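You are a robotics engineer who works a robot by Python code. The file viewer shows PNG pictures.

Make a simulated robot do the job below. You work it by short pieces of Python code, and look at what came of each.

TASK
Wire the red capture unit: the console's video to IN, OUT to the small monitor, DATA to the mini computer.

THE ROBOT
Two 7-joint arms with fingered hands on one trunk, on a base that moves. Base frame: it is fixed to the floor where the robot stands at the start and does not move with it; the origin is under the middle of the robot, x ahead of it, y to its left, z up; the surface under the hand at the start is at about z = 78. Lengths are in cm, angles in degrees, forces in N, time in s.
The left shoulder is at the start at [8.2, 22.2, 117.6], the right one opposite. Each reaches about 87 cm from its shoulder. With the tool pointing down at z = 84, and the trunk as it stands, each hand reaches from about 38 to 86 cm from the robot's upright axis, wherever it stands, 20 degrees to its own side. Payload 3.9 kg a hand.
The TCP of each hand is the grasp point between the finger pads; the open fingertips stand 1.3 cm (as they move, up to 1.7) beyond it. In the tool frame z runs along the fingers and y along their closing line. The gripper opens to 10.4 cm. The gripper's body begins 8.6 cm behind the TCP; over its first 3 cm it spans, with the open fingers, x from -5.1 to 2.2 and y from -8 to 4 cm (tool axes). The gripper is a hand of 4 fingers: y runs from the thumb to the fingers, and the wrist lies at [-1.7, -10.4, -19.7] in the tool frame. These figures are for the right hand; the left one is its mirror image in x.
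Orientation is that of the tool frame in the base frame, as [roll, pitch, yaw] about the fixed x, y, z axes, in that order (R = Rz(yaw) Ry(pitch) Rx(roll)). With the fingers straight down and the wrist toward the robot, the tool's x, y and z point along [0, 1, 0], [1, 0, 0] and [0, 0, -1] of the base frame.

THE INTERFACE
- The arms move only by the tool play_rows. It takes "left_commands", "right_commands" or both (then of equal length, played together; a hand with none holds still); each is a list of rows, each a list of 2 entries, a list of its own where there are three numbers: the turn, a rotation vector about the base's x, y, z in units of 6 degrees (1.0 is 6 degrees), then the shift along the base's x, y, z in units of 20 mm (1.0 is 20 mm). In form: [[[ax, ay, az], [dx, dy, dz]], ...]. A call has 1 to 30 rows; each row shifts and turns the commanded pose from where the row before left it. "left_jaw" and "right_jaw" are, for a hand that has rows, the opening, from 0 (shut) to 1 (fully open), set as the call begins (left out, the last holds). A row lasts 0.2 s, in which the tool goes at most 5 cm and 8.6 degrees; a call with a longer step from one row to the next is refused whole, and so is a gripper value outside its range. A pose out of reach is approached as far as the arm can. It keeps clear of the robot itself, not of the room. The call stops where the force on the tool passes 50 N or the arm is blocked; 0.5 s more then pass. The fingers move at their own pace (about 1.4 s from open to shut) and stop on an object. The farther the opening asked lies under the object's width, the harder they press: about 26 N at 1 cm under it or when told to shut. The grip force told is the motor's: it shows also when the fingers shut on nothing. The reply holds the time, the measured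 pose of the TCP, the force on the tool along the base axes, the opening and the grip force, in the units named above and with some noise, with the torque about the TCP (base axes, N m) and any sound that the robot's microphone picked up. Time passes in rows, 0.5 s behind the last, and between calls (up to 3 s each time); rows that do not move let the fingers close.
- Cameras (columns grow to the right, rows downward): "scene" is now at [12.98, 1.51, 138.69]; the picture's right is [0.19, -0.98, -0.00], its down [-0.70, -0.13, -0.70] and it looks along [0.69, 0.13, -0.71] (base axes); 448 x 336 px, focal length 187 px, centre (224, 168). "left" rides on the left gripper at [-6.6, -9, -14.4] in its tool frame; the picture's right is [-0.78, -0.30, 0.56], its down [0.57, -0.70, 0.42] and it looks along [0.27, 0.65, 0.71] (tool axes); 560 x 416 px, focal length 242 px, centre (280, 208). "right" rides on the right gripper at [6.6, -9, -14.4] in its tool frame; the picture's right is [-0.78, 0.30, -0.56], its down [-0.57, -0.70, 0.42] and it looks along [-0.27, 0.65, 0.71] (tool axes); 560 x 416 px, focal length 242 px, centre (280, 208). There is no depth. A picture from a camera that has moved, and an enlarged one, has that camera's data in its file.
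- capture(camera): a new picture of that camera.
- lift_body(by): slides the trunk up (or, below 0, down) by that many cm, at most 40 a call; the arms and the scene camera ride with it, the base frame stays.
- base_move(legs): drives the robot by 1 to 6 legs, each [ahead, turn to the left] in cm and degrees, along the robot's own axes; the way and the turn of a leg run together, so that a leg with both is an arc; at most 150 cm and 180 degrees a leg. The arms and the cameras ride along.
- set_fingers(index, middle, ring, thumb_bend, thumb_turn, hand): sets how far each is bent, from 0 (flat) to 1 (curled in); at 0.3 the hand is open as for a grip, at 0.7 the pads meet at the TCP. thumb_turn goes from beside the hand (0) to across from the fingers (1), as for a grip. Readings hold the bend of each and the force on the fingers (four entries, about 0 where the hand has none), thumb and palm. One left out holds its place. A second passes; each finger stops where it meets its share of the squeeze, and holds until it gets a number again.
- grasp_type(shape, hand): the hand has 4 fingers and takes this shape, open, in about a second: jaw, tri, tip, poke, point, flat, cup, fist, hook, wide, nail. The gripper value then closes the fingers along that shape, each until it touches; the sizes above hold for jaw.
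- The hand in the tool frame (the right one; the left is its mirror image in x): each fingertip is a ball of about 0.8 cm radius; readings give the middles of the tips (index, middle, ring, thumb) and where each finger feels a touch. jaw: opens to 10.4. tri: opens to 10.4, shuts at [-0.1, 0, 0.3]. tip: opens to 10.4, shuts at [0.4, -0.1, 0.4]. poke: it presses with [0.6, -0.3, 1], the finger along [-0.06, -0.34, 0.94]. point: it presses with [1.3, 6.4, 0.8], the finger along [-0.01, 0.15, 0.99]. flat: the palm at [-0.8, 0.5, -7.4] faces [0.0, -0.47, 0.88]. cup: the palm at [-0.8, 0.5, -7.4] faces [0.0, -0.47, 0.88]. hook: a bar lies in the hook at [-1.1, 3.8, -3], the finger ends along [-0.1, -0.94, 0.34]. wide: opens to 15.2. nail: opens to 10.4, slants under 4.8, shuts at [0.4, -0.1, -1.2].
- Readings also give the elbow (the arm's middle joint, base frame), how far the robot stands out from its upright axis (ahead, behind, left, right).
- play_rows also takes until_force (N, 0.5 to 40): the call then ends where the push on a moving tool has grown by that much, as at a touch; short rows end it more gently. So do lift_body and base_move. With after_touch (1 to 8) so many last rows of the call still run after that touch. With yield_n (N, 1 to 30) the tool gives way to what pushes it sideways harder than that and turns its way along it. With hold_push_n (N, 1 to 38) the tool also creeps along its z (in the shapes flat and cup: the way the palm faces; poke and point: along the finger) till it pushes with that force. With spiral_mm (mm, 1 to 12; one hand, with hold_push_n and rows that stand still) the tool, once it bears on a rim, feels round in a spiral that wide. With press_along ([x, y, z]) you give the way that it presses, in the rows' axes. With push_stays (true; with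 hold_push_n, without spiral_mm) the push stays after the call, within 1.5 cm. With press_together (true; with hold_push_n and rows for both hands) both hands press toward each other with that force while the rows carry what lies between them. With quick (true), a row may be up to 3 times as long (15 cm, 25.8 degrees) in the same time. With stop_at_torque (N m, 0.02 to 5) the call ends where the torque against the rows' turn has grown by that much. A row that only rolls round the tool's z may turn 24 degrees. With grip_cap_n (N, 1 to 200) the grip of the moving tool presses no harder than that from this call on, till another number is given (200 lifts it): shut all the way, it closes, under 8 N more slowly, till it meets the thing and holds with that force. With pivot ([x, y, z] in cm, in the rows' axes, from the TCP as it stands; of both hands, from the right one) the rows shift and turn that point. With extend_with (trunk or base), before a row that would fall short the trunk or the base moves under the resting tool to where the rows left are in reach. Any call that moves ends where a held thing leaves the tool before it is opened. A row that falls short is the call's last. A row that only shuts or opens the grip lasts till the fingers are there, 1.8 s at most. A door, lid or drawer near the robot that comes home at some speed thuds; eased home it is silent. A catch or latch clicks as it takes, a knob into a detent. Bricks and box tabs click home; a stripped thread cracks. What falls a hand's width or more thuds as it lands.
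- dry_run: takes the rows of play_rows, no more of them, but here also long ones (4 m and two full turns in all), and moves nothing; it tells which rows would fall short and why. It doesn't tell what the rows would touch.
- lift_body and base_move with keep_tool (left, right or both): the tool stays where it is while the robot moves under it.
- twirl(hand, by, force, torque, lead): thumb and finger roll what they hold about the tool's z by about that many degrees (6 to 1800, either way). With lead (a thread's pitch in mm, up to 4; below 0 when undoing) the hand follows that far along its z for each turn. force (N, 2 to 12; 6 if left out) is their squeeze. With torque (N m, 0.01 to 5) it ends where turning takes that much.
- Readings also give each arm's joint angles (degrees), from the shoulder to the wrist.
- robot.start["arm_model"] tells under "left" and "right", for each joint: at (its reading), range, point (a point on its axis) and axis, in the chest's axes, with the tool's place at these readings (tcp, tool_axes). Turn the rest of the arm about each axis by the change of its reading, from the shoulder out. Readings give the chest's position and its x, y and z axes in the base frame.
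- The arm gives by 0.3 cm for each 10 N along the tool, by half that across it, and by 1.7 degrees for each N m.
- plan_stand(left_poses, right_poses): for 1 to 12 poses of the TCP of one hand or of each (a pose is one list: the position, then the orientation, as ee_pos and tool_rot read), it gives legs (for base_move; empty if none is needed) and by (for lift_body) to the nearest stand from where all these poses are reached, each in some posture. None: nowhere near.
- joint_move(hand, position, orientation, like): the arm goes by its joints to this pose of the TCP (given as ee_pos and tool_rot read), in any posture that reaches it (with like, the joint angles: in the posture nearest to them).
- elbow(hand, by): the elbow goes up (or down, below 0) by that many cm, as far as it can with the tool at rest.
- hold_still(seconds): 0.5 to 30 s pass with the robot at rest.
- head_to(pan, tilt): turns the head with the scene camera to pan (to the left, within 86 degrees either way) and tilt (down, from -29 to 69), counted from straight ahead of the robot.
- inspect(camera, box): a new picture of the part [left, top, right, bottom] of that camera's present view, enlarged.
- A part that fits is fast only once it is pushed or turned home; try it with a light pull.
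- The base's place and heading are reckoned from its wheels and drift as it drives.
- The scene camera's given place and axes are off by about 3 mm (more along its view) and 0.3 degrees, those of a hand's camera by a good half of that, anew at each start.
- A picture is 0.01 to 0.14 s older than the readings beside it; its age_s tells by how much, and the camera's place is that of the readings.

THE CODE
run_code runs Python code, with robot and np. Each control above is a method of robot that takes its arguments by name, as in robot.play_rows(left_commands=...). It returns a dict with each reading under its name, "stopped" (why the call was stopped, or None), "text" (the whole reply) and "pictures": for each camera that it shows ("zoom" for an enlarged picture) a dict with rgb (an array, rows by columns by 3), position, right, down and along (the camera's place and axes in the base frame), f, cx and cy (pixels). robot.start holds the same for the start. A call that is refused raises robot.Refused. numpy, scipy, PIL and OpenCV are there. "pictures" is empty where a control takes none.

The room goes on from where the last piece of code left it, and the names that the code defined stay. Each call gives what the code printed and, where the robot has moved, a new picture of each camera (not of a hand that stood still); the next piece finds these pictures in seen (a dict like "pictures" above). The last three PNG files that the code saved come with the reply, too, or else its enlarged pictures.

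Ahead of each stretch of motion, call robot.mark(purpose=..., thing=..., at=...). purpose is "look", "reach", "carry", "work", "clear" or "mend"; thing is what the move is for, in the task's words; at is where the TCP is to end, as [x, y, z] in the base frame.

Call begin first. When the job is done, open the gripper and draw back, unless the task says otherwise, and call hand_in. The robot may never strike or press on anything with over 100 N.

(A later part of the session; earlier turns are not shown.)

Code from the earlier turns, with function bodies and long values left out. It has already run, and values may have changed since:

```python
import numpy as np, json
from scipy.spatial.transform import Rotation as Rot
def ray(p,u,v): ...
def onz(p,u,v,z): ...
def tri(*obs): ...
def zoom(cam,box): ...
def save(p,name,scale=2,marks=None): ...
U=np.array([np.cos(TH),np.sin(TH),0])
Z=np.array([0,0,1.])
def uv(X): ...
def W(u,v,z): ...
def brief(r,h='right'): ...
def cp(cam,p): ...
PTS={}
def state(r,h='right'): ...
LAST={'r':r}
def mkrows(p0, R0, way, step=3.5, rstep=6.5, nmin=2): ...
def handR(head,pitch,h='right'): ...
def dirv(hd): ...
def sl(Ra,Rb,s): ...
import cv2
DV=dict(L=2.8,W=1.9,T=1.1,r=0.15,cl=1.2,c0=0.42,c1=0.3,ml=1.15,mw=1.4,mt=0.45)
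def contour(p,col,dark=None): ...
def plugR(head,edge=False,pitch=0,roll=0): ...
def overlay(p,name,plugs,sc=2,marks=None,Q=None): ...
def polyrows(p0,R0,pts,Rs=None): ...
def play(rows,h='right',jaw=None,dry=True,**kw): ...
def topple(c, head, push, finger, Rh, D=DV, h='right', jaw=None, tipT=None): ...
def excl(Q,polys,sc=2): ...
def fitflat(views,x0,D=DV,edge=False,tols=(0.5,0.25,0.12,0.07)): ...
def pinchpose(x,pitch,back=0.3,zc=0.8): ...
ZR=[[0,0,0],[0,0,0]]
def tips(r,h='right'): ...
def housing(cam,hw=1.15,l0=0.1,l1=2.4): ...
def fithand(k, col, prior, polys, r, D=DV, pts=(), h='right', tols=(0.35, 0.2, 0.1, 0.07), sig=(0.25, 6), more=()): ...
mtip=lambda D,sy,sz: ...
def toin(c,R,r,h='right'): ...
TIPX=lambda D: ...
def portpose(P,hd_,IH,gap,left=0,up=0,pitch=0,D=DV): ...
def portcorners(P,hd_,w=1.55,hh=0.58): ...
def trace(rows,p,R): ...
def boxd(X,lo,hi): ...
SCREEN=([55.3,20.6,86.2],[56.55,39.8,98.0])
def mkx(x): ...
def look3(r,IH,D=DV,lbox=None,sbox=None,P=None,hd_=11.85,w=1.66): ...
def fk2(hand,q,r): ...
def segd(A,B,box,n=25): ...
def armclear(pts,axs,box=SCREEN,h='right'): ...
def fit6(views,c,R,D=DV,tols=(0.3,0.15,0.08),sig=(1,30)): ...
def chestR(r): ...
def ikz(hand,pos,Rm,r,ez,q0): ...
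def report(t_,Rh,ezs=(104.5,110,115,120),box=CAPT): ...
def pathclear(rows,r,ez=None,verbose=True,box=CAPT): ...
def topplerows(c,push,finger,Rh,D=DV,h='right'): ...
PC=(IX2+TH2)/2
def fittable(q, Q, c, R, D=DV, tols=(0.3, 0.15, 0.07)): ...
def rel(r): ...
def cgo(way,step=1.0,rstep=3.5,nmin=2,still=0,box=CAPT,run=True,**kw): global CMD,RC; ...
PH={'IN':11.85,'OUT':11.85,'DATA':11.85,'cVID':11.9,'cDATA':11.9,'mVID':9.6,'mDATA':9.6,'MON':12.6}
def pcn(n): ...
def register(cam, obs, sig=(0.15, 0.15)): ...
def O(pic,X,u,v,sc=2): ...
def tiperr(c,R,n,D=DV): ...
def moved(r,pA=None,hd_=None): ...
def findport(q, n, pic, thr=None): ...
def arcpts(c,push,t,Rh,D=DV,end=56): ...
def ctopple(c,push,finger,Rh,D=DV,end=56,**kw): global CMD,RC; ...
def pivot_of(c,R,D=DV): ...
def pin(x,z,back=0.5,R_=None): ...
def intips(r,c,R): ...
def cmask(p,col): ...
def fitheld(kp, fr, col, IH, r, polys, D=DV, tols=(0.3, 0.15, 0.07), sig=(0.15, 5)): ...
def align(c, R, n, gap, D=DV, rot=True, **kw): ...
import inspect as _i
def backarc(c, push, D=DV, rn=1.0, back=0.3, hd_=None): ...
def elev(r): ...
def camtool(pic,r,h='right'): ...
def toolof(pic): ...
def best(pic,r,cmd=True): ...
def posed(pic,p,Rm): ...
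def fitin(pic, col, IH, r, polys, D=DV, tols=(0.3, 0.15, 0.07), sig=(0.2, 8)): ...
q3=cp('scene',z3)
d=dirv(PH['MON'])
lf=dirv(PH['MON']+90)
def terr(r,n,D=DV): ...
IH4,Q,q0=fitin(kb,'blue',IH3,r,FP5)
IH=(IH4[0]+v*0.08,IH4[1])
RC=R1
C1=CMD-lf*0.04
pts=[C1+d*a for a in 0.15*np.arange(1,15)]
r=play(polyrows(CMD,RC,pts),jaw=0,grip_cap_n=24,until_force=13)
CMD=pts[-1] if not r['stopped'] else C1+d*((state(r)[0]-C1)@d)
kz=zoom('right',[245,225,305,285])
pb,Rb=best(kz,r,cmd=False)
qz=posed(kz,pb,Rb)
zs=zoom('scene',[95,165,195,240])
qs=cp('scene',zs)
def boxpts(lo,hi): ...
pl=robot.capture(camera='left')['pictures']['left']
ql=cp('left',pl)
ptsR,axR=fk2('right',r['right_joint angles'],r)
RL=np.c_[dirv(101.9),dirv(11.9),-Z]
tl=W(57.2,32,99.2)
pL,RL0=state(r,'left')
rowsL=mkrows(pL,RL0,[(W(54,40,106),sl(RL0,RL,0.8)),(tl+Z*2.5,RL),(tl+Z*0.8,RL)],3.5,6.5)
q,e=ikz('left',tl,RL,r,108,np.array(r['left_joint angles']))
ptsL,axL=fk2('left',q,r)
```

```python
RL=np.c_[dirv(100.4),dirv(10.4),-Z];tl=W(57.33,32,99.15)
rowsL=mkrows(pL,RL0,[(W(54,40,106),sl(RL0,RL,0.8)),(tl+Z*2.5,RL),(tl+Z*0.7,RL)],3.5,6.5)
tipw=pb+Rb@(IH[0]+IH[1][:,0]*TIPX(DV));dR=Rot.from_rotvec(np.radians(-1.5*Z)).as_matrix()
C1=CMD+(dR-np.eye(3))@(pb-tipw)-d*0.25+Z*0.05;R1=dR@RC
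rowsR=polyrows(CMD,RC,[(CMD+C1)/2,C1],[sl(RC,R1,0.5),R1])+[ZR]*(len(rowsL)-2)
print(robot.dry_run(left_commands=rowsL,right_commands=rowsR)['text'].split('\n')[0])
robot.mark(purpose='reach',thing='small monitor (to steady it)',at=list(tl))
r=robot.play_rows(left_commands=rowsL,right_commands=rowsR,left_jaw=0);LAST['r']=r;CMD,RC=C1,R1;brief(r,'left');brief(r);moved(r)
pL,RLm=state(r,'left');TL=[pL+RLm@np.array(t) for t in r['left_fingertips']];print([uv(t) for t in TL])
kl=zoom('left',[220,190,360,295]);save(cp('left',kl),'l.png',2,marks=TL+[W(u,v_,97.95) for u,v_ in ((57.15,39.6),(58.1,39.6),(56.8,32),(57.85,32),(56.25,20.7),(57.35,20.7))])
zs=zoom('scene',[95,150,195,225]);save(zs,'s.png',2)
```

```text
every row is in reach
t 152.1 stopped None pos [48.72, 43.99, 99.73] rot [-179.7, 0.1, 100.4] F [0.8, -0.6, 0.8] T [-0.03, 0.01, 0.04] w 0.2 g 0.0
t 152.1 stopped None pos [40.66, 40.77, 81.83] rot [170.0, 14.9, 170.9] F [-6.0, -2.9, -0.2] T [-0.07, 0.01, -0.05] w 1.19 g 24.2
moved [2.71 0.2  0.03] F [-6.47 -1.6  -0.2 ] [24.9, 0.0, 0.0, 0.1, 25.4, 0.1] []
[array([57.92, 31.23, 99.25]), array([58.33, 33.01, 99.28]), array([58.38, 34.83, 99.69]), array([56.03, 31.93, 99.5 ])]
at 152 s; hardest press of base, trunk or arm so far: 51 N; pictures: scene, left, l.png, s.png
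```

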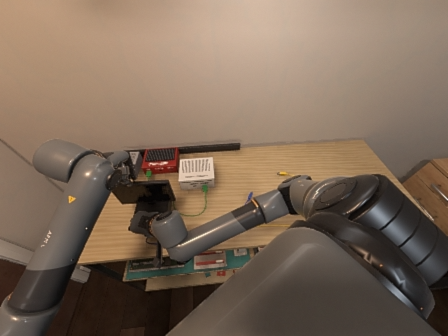

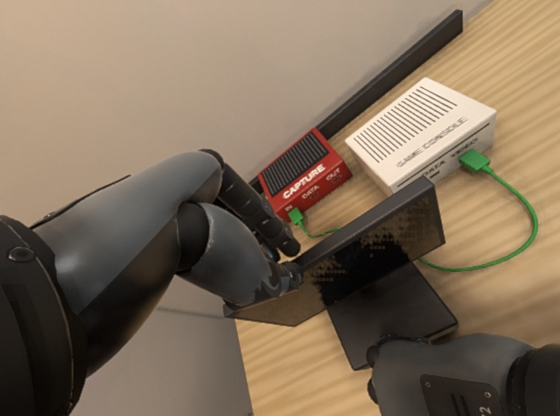

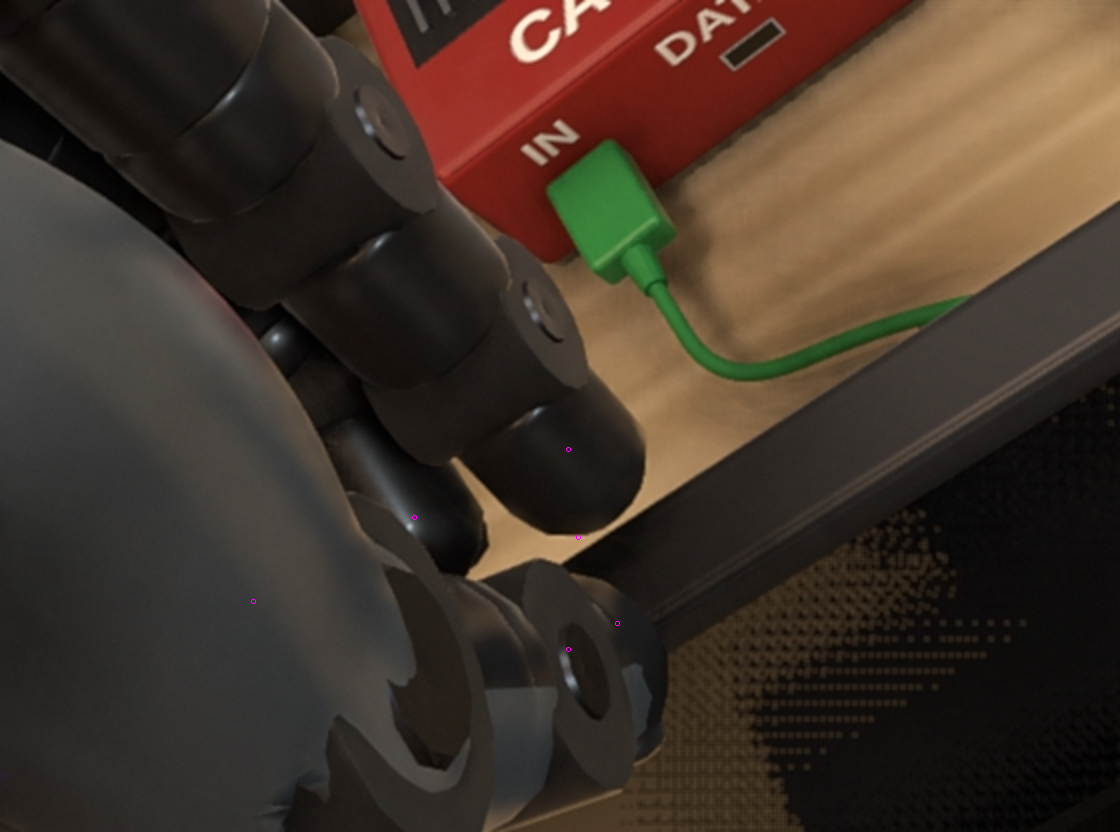

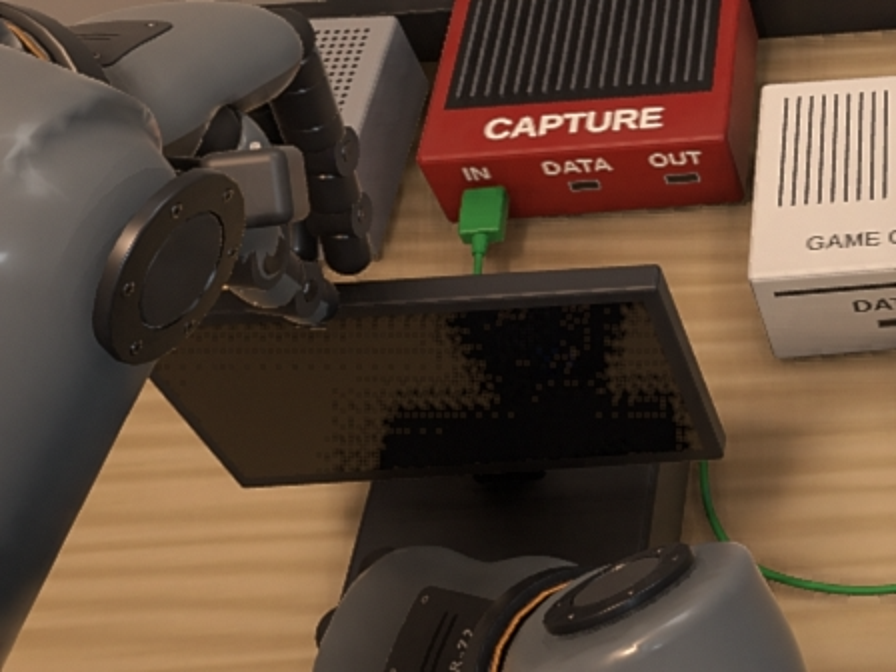

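```python
robot.mark(purpose='work',thing='small monitor (hold it down)',at=list(pL-Z*0.7))
r=robot.play_rows(left_commands=[[[0,0,0],list(U*0.08-Z*0.1)]]+[ZR]*6,hold_push_n=16,push_stays=True);LAST['r']=r;brief(r,'left');print(r.get('left_mean force'),r['left_finger forces']);brief(r);moved(r)
print([l for l in r['text'].split('\n') if not l.startswith(('left','right','chest','trunk','robot x','stands','head'))])
```

```text
t 153.7 stopped None pos [48.78, 43.82, 99.05] rot [179.6, 0.1, 100.7] F [-2.6, -0.7, 15.5] T [-0.01, 0.05, 0.07] w 0.0 g 25.7
[-1.88, -1.04, 14.14] [0.0, 0.1, 0.0, 0.0, 0.0, 0.0]
t 153.7 stopped None pos [40.65, 40.73, 81.86] rot [169.9, 15.0, 170.9] F [-5.1, -0.2, -1.0] T [-0.03, 0.03, 0.02] w 1.19 g 23.4
moved [2.69 0.16 0.06] F [-4.43  0.73 -0.44] [25.2, 0.0, 0.1, 0.0, 24.4, 0.0] []
['time: 153.7', 'hardest press of base, trunk or arm so far: 51 N', 'stops so far: 1']
at 154 s; hardest press of base, trunk or arm so far: 51 N; pictures: scene, left
```

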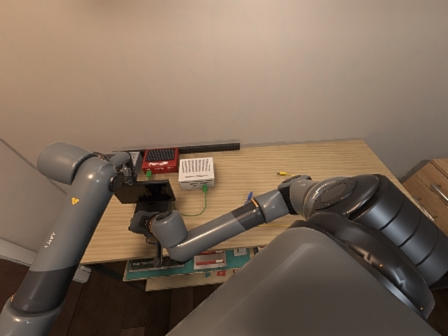

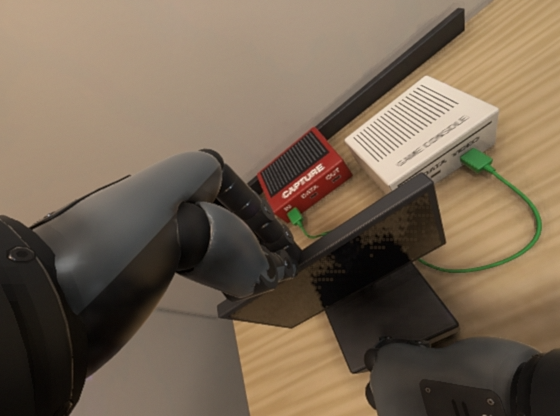

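```python
d=dirv(10.4);lf=dirv(100.4);pA=state(r)[0].copy();C1=CMD.copy()
robot.mark(purpose='work',thing="blue cable into the monitor's VIDEO port",at=list(CMD+d*0.9))
pts=[C1+d*a for a in 0.13*np.arange(1,10)]
r=play(polyrows(CMD,RC,pts),until_force=12)
CMD=pts[-1] if not r['stopped'] else C1+d*((state(r)[0]-C1)@d)
moved(r);tips(r);brief(r,'left')
kz=zoom('right',[245,225,305,285]);kz['rgb']=np.clip(np.asarray(kz['rgb'])*3.0,0,255);save(kz,'b.png',2)
```

```text
t 156.2 stopped stopped in row 9 (right hand): the force on the tool changed by as much as was asked; the commanded pose now lies on the row's line, as far along as the tool got pos [40.88, 40.79, 81.97] rot [169.4, 14.6, 170.7] F [-2.5, 0.3, 1.1] T [0.13, 0.03, 0.0] w 1.19 g 24.1
moved [0.24 0.02 0.11] F [-2.4   0.75  1.1 ] [20.5, 0.1, 0.1, 0.0, 20.8, 0.0] []
tips [array([40.39, 42.09, 81.63]), array([40.8 , 39.19, 81.35])] [20.5, 0.1, 0.1, 0.0, 20.8, 0.0] [[0.76, 1.15, 0.37], [-1.1, -0.28, -5.71], [-3.01, -0.4, -6.36], [-0.02, -1.68, 0.34]]
t 156.2 stopped stopped in row 9 (right hand): the force on the tool changed by as much as was asked; the commanded pose now lies on the row's line, as far along as the tool got pos [48.78, 43.81, 99.04] rot [179.6, 0.0, 100.7] F [-4.8, 0.2, 18.4] T [-0.03, 0.1, 0.12] w 0.0 g 25.9
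at 156 s; hardest press of base, trunk or arm so far: 51 N; pictures: scene, b.png
```

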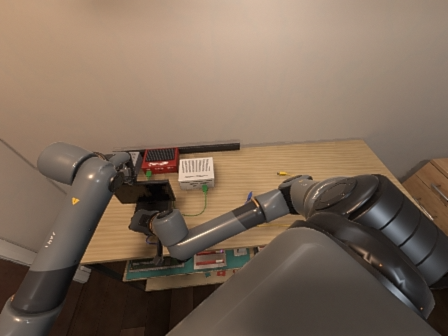

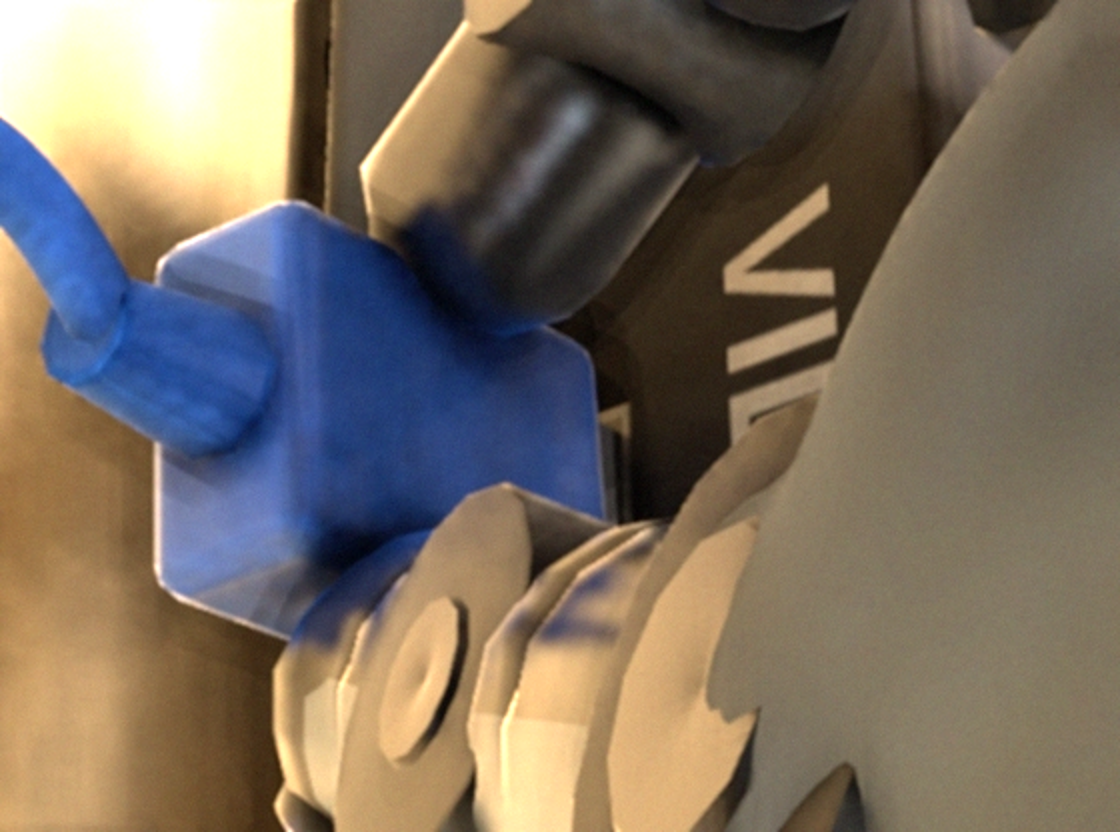

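```python
kp=zoom('right',[225,200,325,300]);kb=dict(kp);kb['rgb']=np.clip(np.asarray(kp['rgb'])*1.8,0,255).astype(np.uint8)
FP6=[[(455,365),(440,335),(460,200),(700,200),(600,370),(555,400),(520,410),(480,395)],[(385,630),(410,570),(480,540),(530,495),(600,520),(700,430),(1120,430),(1120,832),(385,832)],[(318,560),(410,515),(450,545),(400,600)]]
IH5,Q,q0=fitin(kb,'blue',(IH4[0]-IH4[1][:,0]*0.25-IH4[1][:,2]*0.1,IH4[1]),r,FP6);overlay(q0,'a.png',[(*IH5,DV)],Q=Q)
pb,Rb=best(kp,r,cmd=False);cw,Rw=pb+Rb@IH5[0],Rb@IH5[1];print('hpr',Rot.from_matrix(Rw).as_euler('ZYX',degrees=True)*[1,-1,1],'tip',cw+Rw[:,0]*TIPX(DV))
kz=zoom('right',[268,246,288,266]);qz=posed(kz,pb,Rb);qz['rgb']=np.clip(np.asarray(kz['rgb'])*4.0,0,255);save(qz,'b.png',2)
kl=zoom('left',[330,290,470,395]);kl['rgb']=np.clip(np.asarray(kl['rgb'])*2.0,0,255);save(kl,'l.png',2)
```

```text
dx [ 0.18 -0.02  0.06  3.06  0.93 -2.6 ] sd [0.04 0.08 0.13 1.02 0.89 0.49] tips [array([-0.14,  1.28,  1.05]), array([-0.36, -1.61,  0.59])] touch [array([-0.14,  0.85,  0.75]), array([-0.39, -1.12,  0.68])]
hpr [12.75 -2.61 -3.51] tip [43.13 41.24 80.57]
at 156 s; hardest press of base, trunk or arm so far: 51 N; pictures: a.png, b.png, l.png
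```

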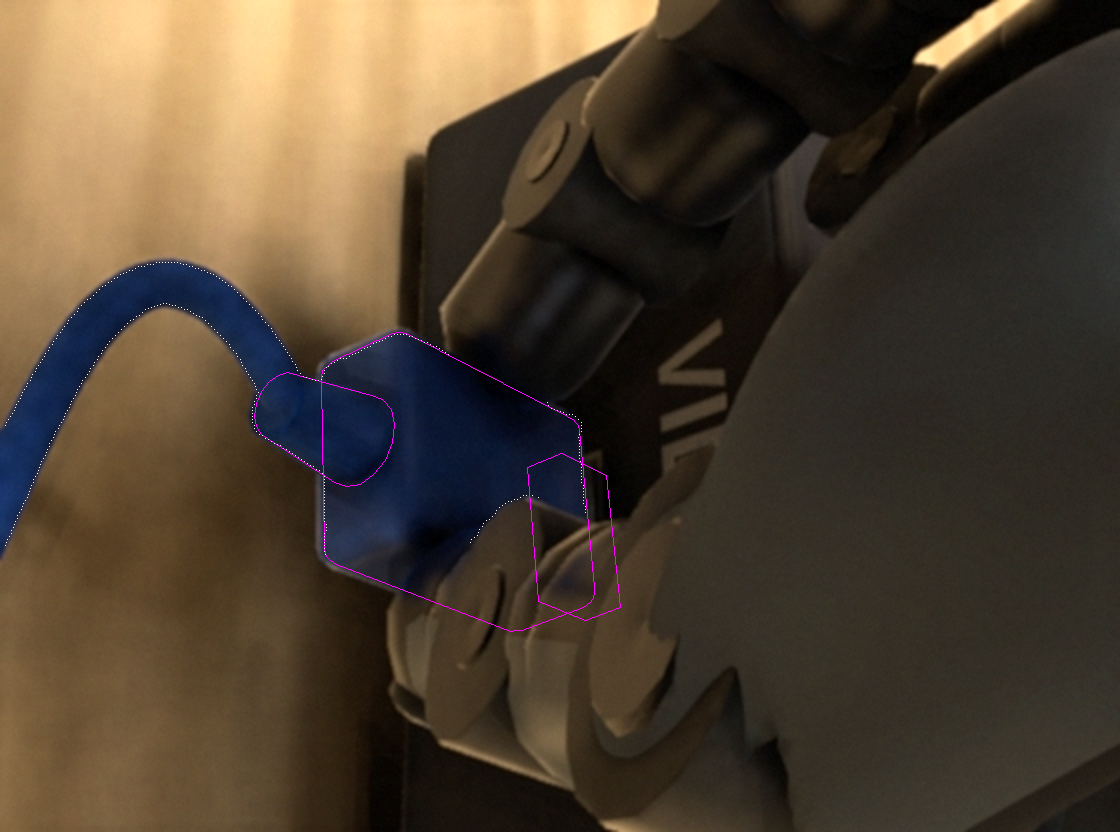

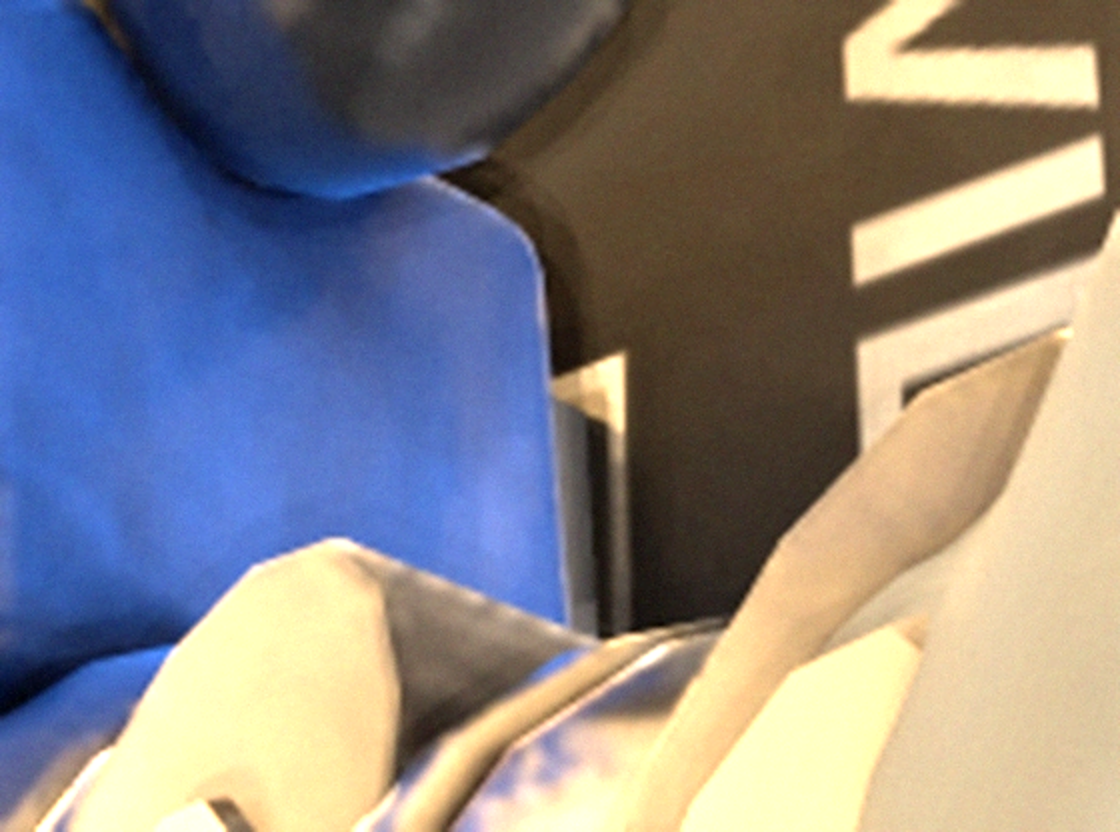

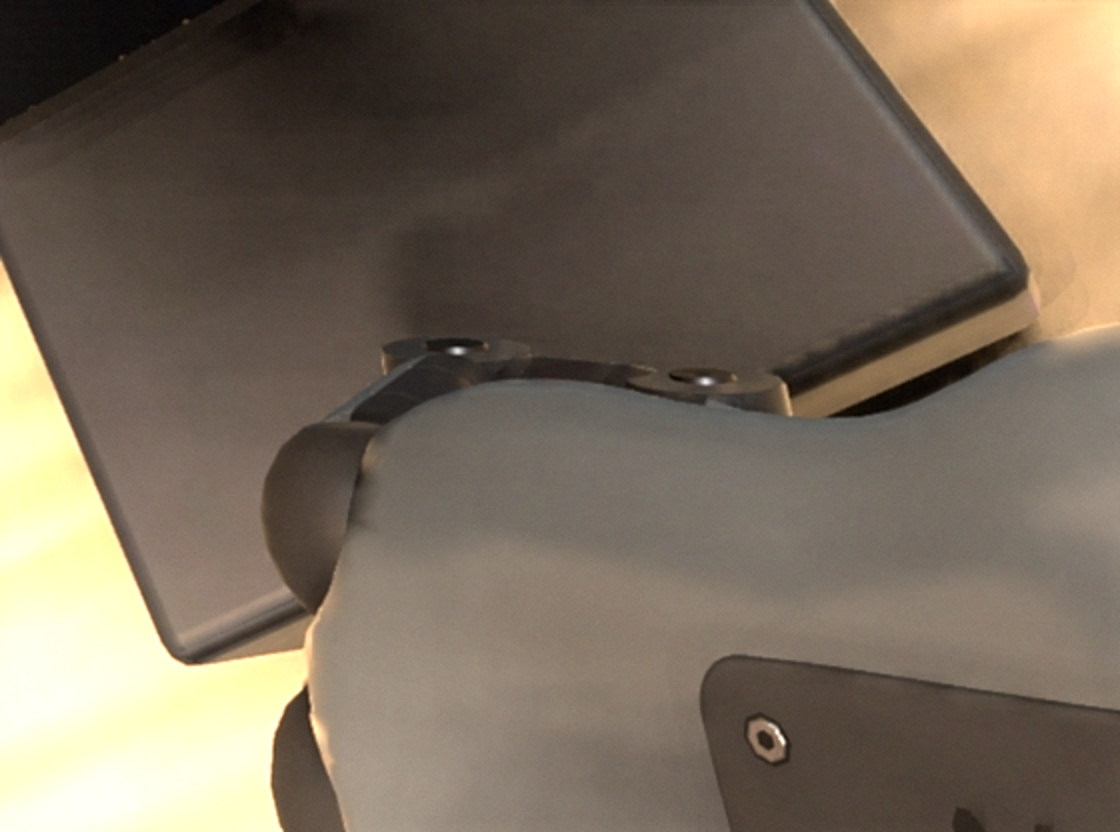

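```python
X=onz(qz,627/2,353/2,80.84+0.355);Pm=X-lf*0.83-Z*0.355;print('port now',Pm,uv(Pm))
PTS['MON0']=PTS['MON'].copy();PTS['MON']=Pm;PH['MON']=10.4
MONB=([50.4,24.6,78],[61.9,36.4,83.3]);SCREEN[0][0]=56.2;SCREEN[1][0]=58.2;print(SCREEN)
cpl=Pm-d*(0.5+1.37);Rh=handR(10.4,23)
tg=cpl-d*0.5+Z*0.05-Rh@PC;report(tg+d*0.5,Rh,box=MONB);print(tg-pb,CMD-pb)
robot.mark(purpose='mend',thing="blue plug at the monitor's VIDEO port",at=list(tg))
r=play([[[0,0,0],list(-d*0.04)],ZR,ZR],jaw=0.27);CMD=CMD-d*0.08;tips(r)
r=cgo([(tg+(CMD-state(r)[0])*0.3,Rh)],step=0.5,rstep=3,box=MONB);tips(r)
kp=zoom('right',[225,200,325,300]);pb,Rb=best(kp,r);qk=posed(kp,pb,Rb);qk['rgb']=np.clip(np.asarray(kp['rgb'])*1.8,0,255).astype(np.uint8)
overlay(qk,'a.png',[(cpl,plugR(10.4),DV)],marks=pcn('MON'))
```

```text
port now [42.34 40.88 80.84] [50.45 30.31 80.84]
([56.2, 20.6, 86.2], [58.2, 39.8, 98.0])
cam 19.8 knuckle 1.3 | ez 105(e0.0): [16.  19.7 10.2] ez 110(e0.0): [14.5 18.  10.9] ez 115(e0.0): [13.1 16.4 11.4] ez 120(e0.0): [11.9 14.8 11.5] 
[-0.74 -0.23 -0.59] [-0.08  0.03 -0.1 ]
t 158.5 stopped None pos [41.1, 40.67, 81.8] rot [169.8, 15.4, 170.9] F [0.1, 0.6, -0.3] T [0.02, 0.02, -0.01] w 2.93 g 0.1
tips [array([40.61, 42.87, 81.55]), array([40.96, 38.46, 81.05])] [0.0, 0.1, 0.0, 0.0, 0.0, 0.0] [[0.87, 2.06, 0.39], [-1.08, -0.36, -4.61], [-2.96, -0.68, -5.42], [0.0, -2.31, 0.38]]
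min cam,knuckle,forearm,disc,wrist [19.45  1.47 16.14 19.89  9.33] 6
t 160.0 stopped None pos [40.39, 40.53, 81.43] rot [173.0, 22.2, 176.6] F [-0.5, 0.1, -0.5] T [0.0, 0.03, 0.0] w 2.93 g 0.0
tips [array([39.76, 42.66, 80.98]), array([40.51, 38.27, 80.82])] [0.1, 0.1, 0.0, 0.1, 0.1, 0.0] [[0.87, 2.06, 0.39], [-1.08, -0.36, -4.61], [-2.96, -0.68, -5.42], [0.0, -2.31, 0.38]]
at 160 s; hardest press of base, trunk or arm so far: 51 N; pictures: scene, right, a.png
```

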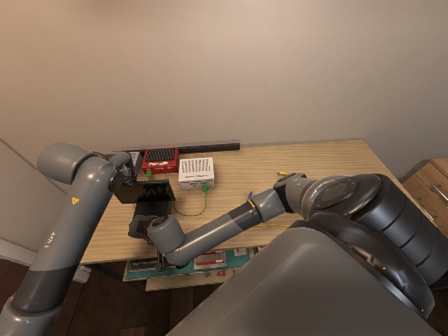

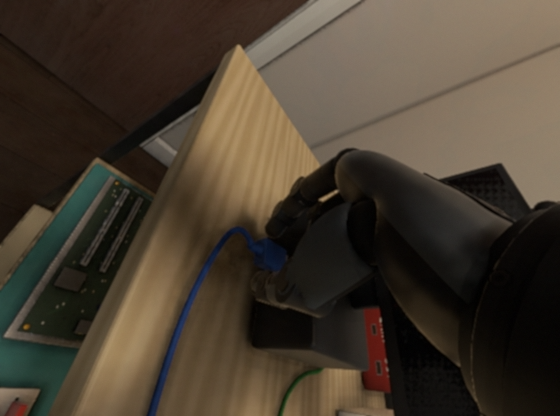

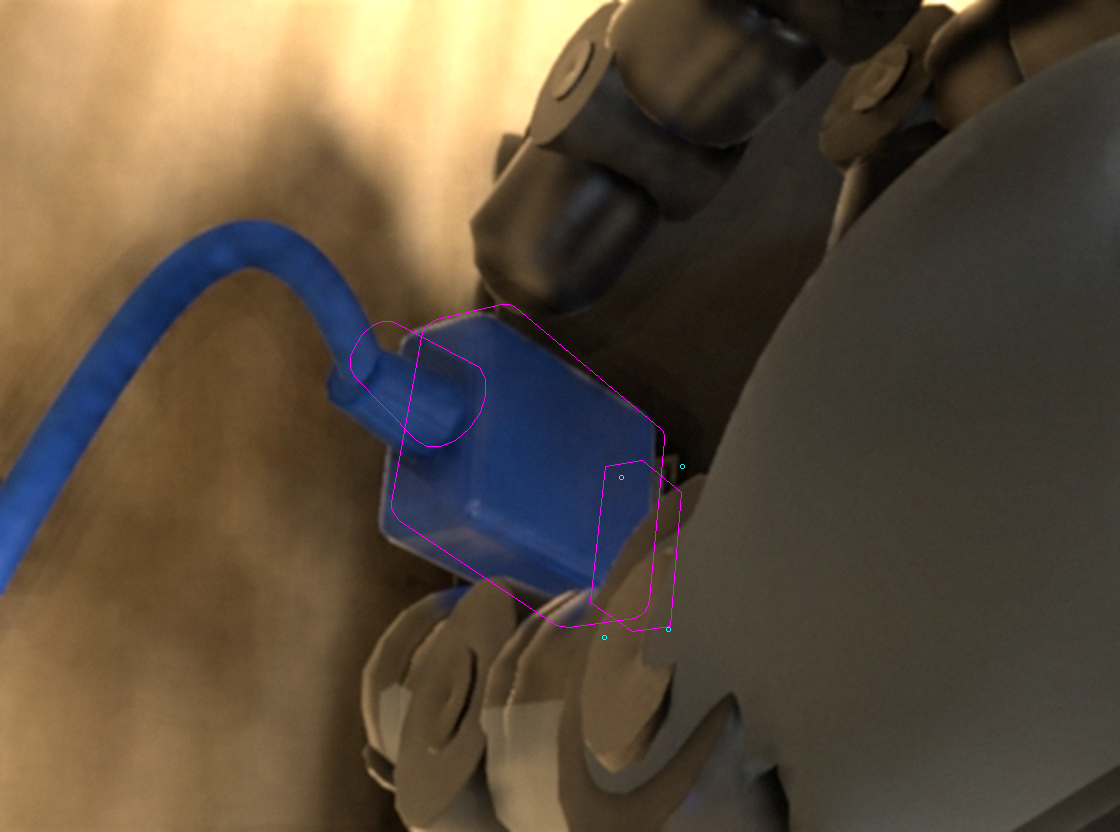

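```python
Q=excl(contour(qk,'blue'),[[(420,600),(470,575),(520,590),(590,585),(655,500),(700,460),(1120,430),(1120,832),(385,832)],[(470,150),(650,150),(650,230),(580,315),(520,310),(470,260)]])
c6,R6=fit6([(qk,Q)],cpl,plugR(10.4),tols=(0.3,0.15,0.07),sig=(0.08,8));intips(r,c6,R6);tiperr(c6,R6,'MON')
overlay(qk,'a.png',[(c6,R6,DV)],marks=pcn('MON'),Q=Q)
print('pinch centre in plug',R6.T@(pb+Rb@PC-c6))
```

```text
dx [ 0.25  0.21 -0.31 -3.59 -4.99  2.83] sd [0.09 0.09 0.09 1.34 0.75 0.52] c [40.75 40.75 80.53] hpr [13.4   4.14 -4.55] lowest 79.84892438236895
tips in plug [array([-0.48,  2.05,  0.65]), array([-0.79, -2.37,  0.16])] touch []
tip ahead,left,up [ 0.72  0.28 -0.15]
pinch centre in plug [-0.67 -0.14  0.4 ]
at 160 s; hardest press of base, trunk or arm so far: 51 N; pictures: a.png
```

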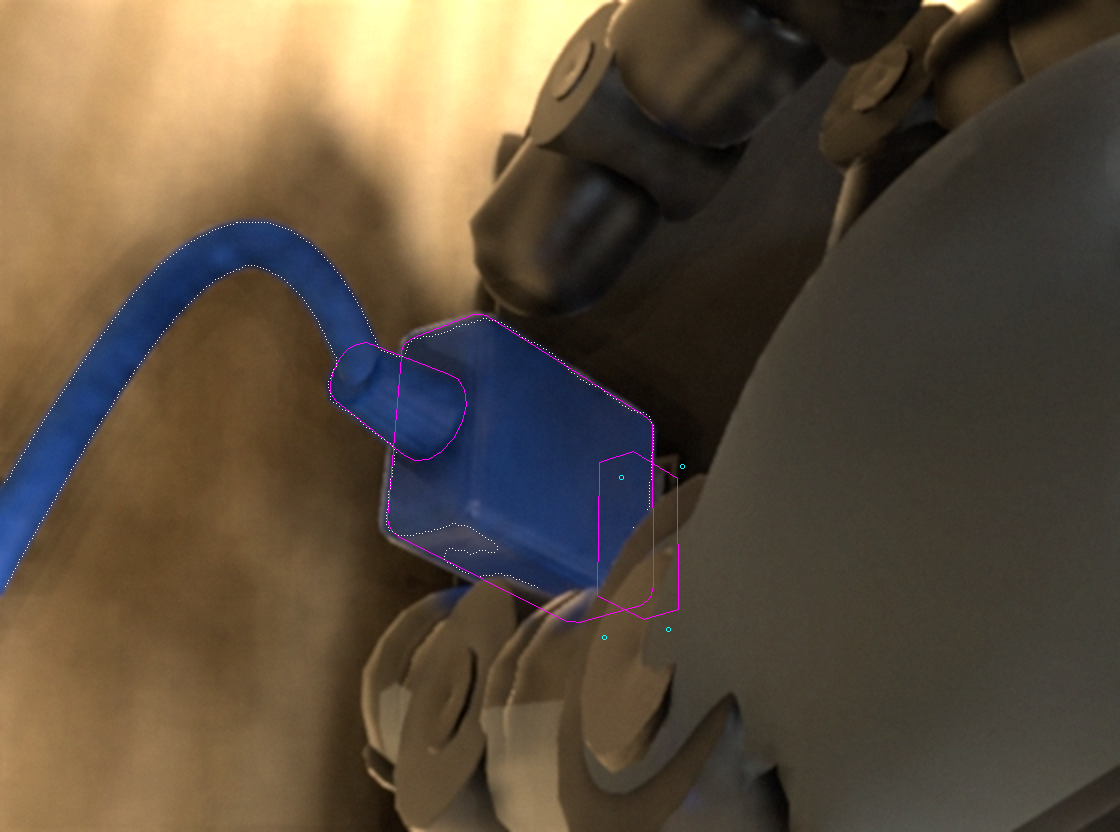

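```python
pA=state(r)[0].copy()
r=play([[[0,0,0],[0,0,-0.04]],ZR,ZR,ZR],jaw=0,grip_cap_n=24);CMD=CMD-Z*0.08;moved(r);tips(r);print(r['right_touch'],r['left_force'])
kp=zoom('right',[225,200,325,300]);pb,Rb=best(kp,r);qk=posed(kp,pb,Rb);qk['rgb']=np.clip(np.asarray(kp['rgb'])*1.8,0,255).astype(np.uint8)
overlay(qk,'a.png',[(cpl,plugR(10.4),DV)],marks=pcn('MON'));intips(r,cpl,plugR(10.4))
```

```text
t 161.7 stopped None pos [40.45, 40.29, 81.41] rot [173.0, 22.0, 176.3] F [-1.6, -2.5, -0.1] T [0.04, 0.0, -0.06] w 1.54 g 23.7
moved [ 0.02 -0.25 -0.02] F [-1.14 -1.71 -0.52] [21.0, 0.1, 0.0, 0.0, 22.9, 0.0] []
tips [array([39.87, 41.8 , 81.03]), array([40.73, 38.91, 81.18])] [21.0, 0.1, 0.0, 0.0, 22.9, 0.0] [[0.77, 1.45, 0.28], [-1.1, -0.29, -5.35], [-2.96, -0.72, -6.09], [-0.26, -1.39, 0.18]]
[[0.71, 0.98, 0.3], None, None, [0.01, -0.95, 0.22]] [-5.8, 0.0, 15.3]
tips in plug [array([-0.39,  1.36,  0.19]), array([-0.06, -1.64,  0.34])] touch [array([-0.42,  0.89,  0.14]), array([-0.2 , -1.15,  0.26])]
at 162 s; hardest press of base, trunk or arm so far: 51 N; pictures: scene, right, a.png
```

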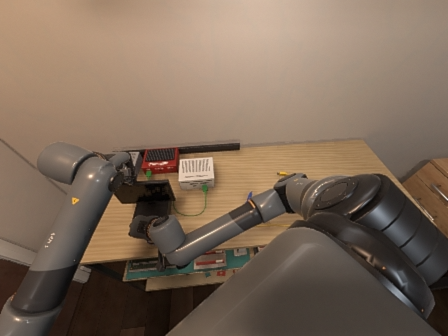

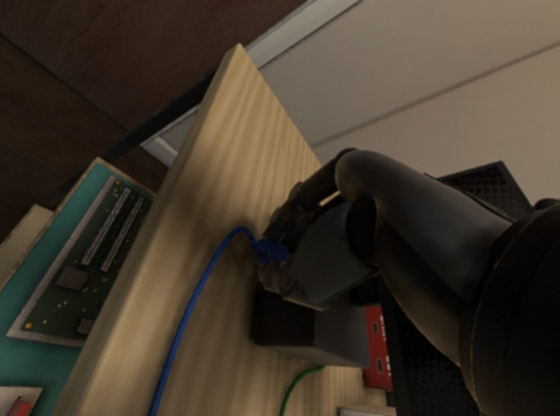

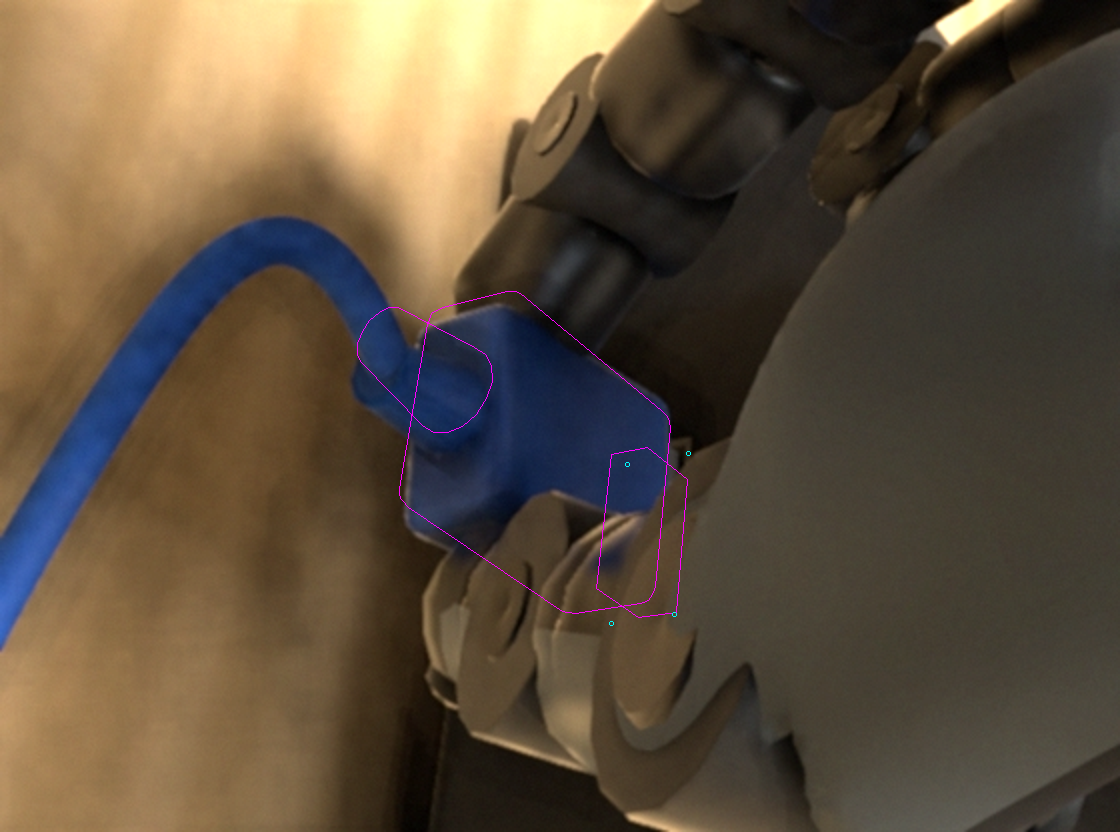

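```python
g=cv2.GaussianBlur(np.asarray(kp['rgb']).astype(np.float32).sum(2),(0,0),1)
qq=dict(qk);qq['rgb']=np.clip(np.asarray(kp['rgb'])*5.0,0,255);save(qq,'b.png',2)
Q=excl(contour(qk,'blue'),[[(420,570),(450,545),(500,525),(545,485),(640,505),(690,450),(1120,430),(1120,832),(385,832)],[(450,290),(470,150),(680,150),(680,260),(590,352),(520,305)]])
c6,R6=fit6([(qk,Q)],cpl-lf*0.1,plugR(15),tols=(0.3,0.15,0.07),sig=(0.08,8));intips(r,c6,R6);tiperr(c6,R6,'MON')
overlay(qk,'a.png',[(c6,R6,DV)],marks=pcn('MON'),Q=Q)
kw_=zoom('right',[235,190,395,385]);qw=posed(kw_,pb,Rb);qw['rgb']=np.clip(np.asarray(kw_['rgb'])*3.0,0,255);save(qw,'c.png',2)
```

```text
dx [ 0.08  0.06  0.01 -4.29 -2.31  0.53] sd [0.06 0.06 0.05 1.01 0.78 0.51] c [40.6  40.5  80.85] hpr [15.57  1.1  -4.75] lowest 80.23573317010016
tips in plug [array([-0.35,  1.43,  0.3 ]), array([-0.29, -1.59,  0.21])] touch [array([-0.42,  0.97,  0.21]), array([-0.39, -1.09,  0.16])]
tip ahead,left,up [0.53 0.15 0.06]
at 162 s; hardest press of base, trunk or arm so far: 51 N; pictures: b.png, a.png, c.png
```

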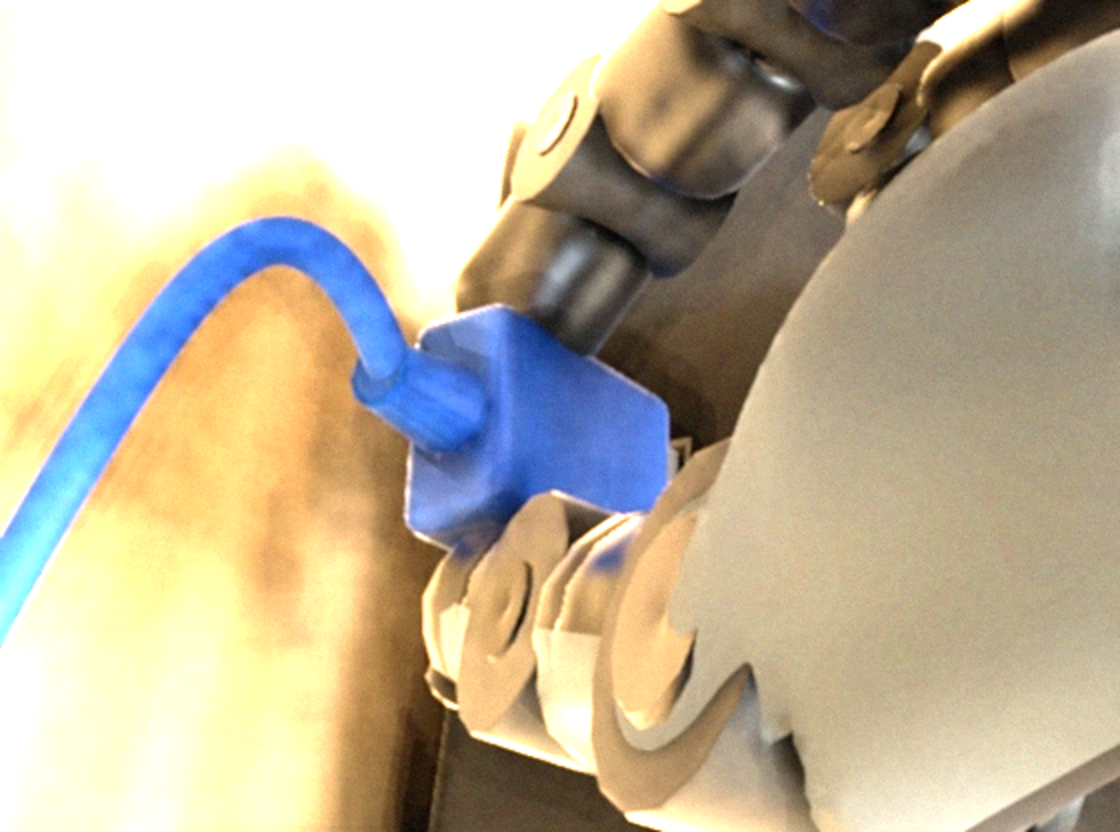

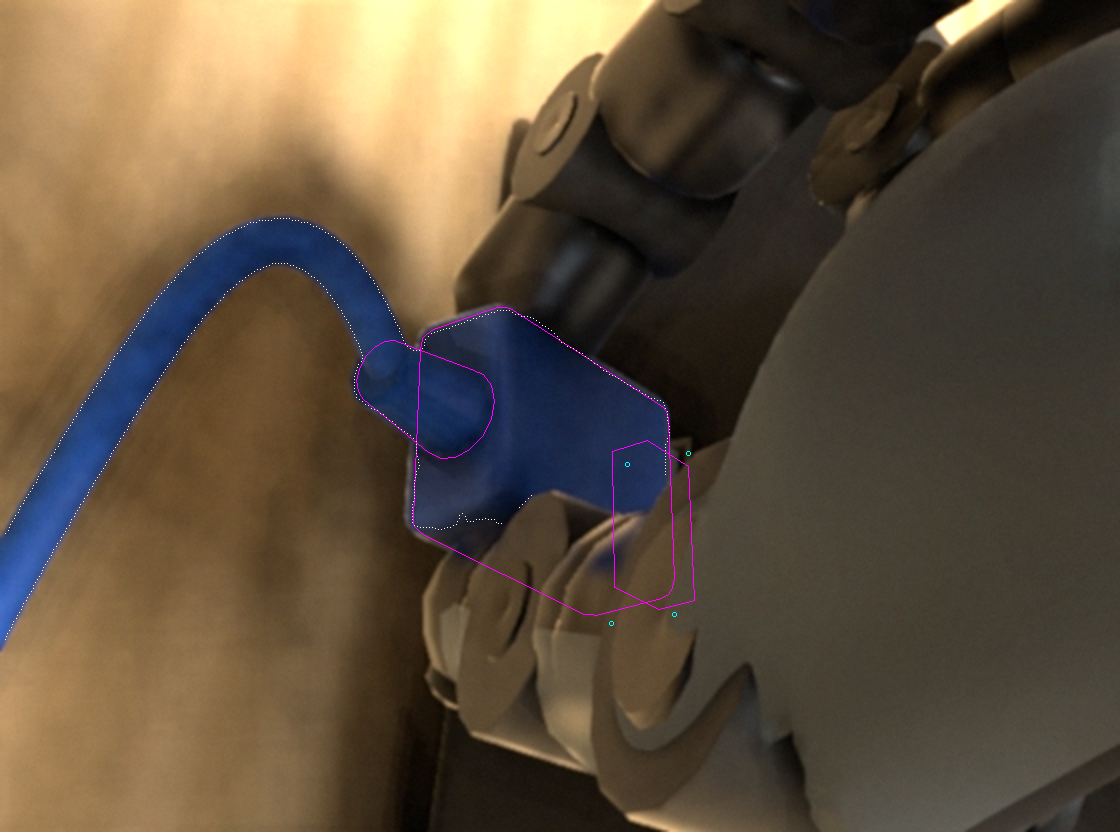

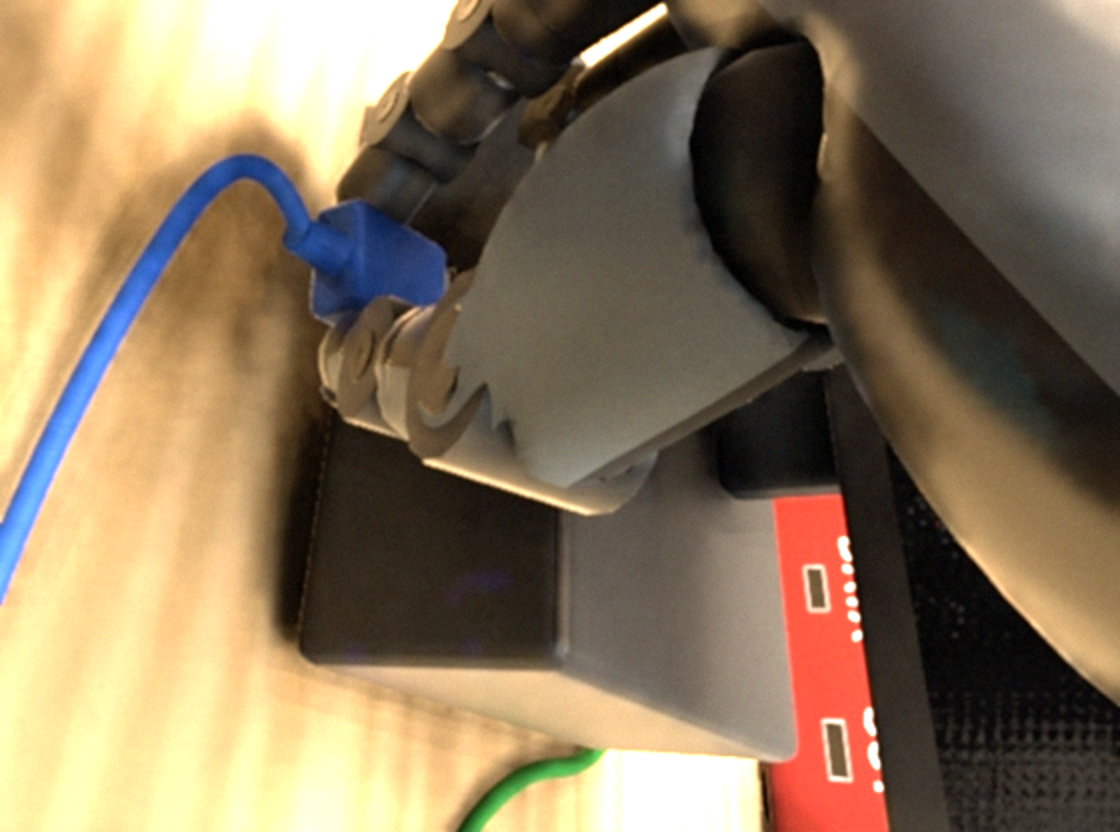

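```python
def hdg(q,a,b,z):
    A=onz(q,a[0]/2,a[1]/2,z);B=onz(q,b[0]/2,b[1]/2,z);e=B-A;return np.degrees(np.arctan2(e[1],e[0])),uv(A),uv(B)
print(hdg(qw,(329,410),(300,640),78.35),hdg(qw,(560,515),(559,650),83.2),hdg(qw,(775,500),(796,740),83.3),sep='\n')
# roll and yaw of the plug from its two visible edge directions
def edge_dir(q,a,b,z): return hdg(q,a,b,z)[0]
print('plug top left edge',edge_dir(qk,(505,306),(660,398),81.35),'top rear edge',edge_dir(qk,(502,330),(507,480),81.35),'front edge',edge_dir(qk,(668,412),(667,480),81.35),'bottom rear',edge_dir(qk,(420,345),(407,510),80.35))
```

```text
(np.float64(-77.3817329127436), array([50.68, 28.88, 78.35]), array([50.66, 24.91, 78.35]))
(np.float64(-78.42160636982676), array([50.91, 26.79, 83.2 ]), array([50.86, 24.86, 83.2 ]))
(np.float64(-82.56939513717685), array([63. , 29.7, 83.3]), array([62.49, 24.49, 83.3 ]))
plug top left edge 18.15753112712944 top rear edge -63.45866455979015 front edge -72.02688852194616 bottom rear -71.82477982306595
at 162 s; hardest press of base, trunk or arm so far: 51 N; pictures: none, as the robot has not moved
```

```python
PH['MON']=11.2;d=dirv(11.2);lf=dirv(101.2)
tipw=c6+R6[:,0]*(TIPX(DV)-0.3)
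dR=Rot.from_rotvec(np.radians(-6*Z+3*d)).as_matrix()
C1=CMD+(dR-np.eye(3))@(pb-tipw)-lf*0.17+Z*0.02;R1=dR@RC;print((C1-CMD)@lf)
r=play(polyrows(CMD,RC,[(CMD+C1)/2,C1],[sl(RC,R1,0.5),R1])+[ZR]*3);CMD,RC=C1,R1;moved(r);tips(r)
kp=zoom('right',[225,200,325,300]);pb,Rb=best(kp,r);qk=posed(kp,pb,Rb);qk['rgb']=np.clip(np.asarray(kp['rgb'])*1.8,0,255).astype(np.uint8)
PG=[[(420,570),(450,545),(500,525),(545,485),(640,505),(690,450),(1120,430),(1120,832),(385,832)],[(450,290),(470,150),(680,150),(680,260),(590,352),(520,305)],[(400,515),(510,505),(510,560),(400,560)]]
Q=excl(contour(qk,'blue'),PG)
c6,R6=fit6([(qk,Q)],cpl,plugR(11.2),tols=(0.3,0.15,0.07),sig=(0.08,8));intips(r,c6,R6);tiperr(c6,R6,'MON')
qk['rgb']=np.clip(np.asarray(kp['rgb'])*3.5,0,255);overlay(qk,'a.png',[(c6,R6,DV)],marks=pcn('MON'),Q=Q)
```

```text
0.046957922751006444
t 162.8 stopped None pos [40.45, 40.59, 81.31] rot [170.2, 21.2, 169.6] F [-1.5, -1.7, -0.5] T [-0.02, 0.01, -0.03] w 1.57 g 24.2
moved [ 0.07  0.05 -0.12] F [-1.82 -1.05 -0.21] [22.0, 0.1, 0.0, 0.0, 23.3, 0.0] []
tips [array([40.02, 42.17, 81.  ]), array([40.59, 39.2 , 81.02])] [22.0, 0.1, 0.0, 0.0, 23.3, 0.0] [[0.77, 1.45, 0.28], [-1.04, -0.22, -5.68], [-3.02, -0.47, -6.43], [-0.26, -1.39, 0.18]]
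dx [ 0.04  0.11  0.04 -2.99  0.79  0.43] sd [0.06 0.06 0.05 1.12 0.7  0.5 ] c [40.54 40.65 80.88] hpr [11.6  -1.37 -2.78] lowest 80.28166240260232
tips in plug [array([-0.2 ,  1.58,  0.2 ]), array([-0.24, -1.44,  0.06])] touch [array([-0.19,  1.13,  0.05]), array([-0.34, -0.93,  0.  ])]
tip ahead,left,up [ 0.51  0.15 -0.02]
at 163 s; hardest press of base, trunk or arm so far: 51 N; pictures: scene, right, a.png
```

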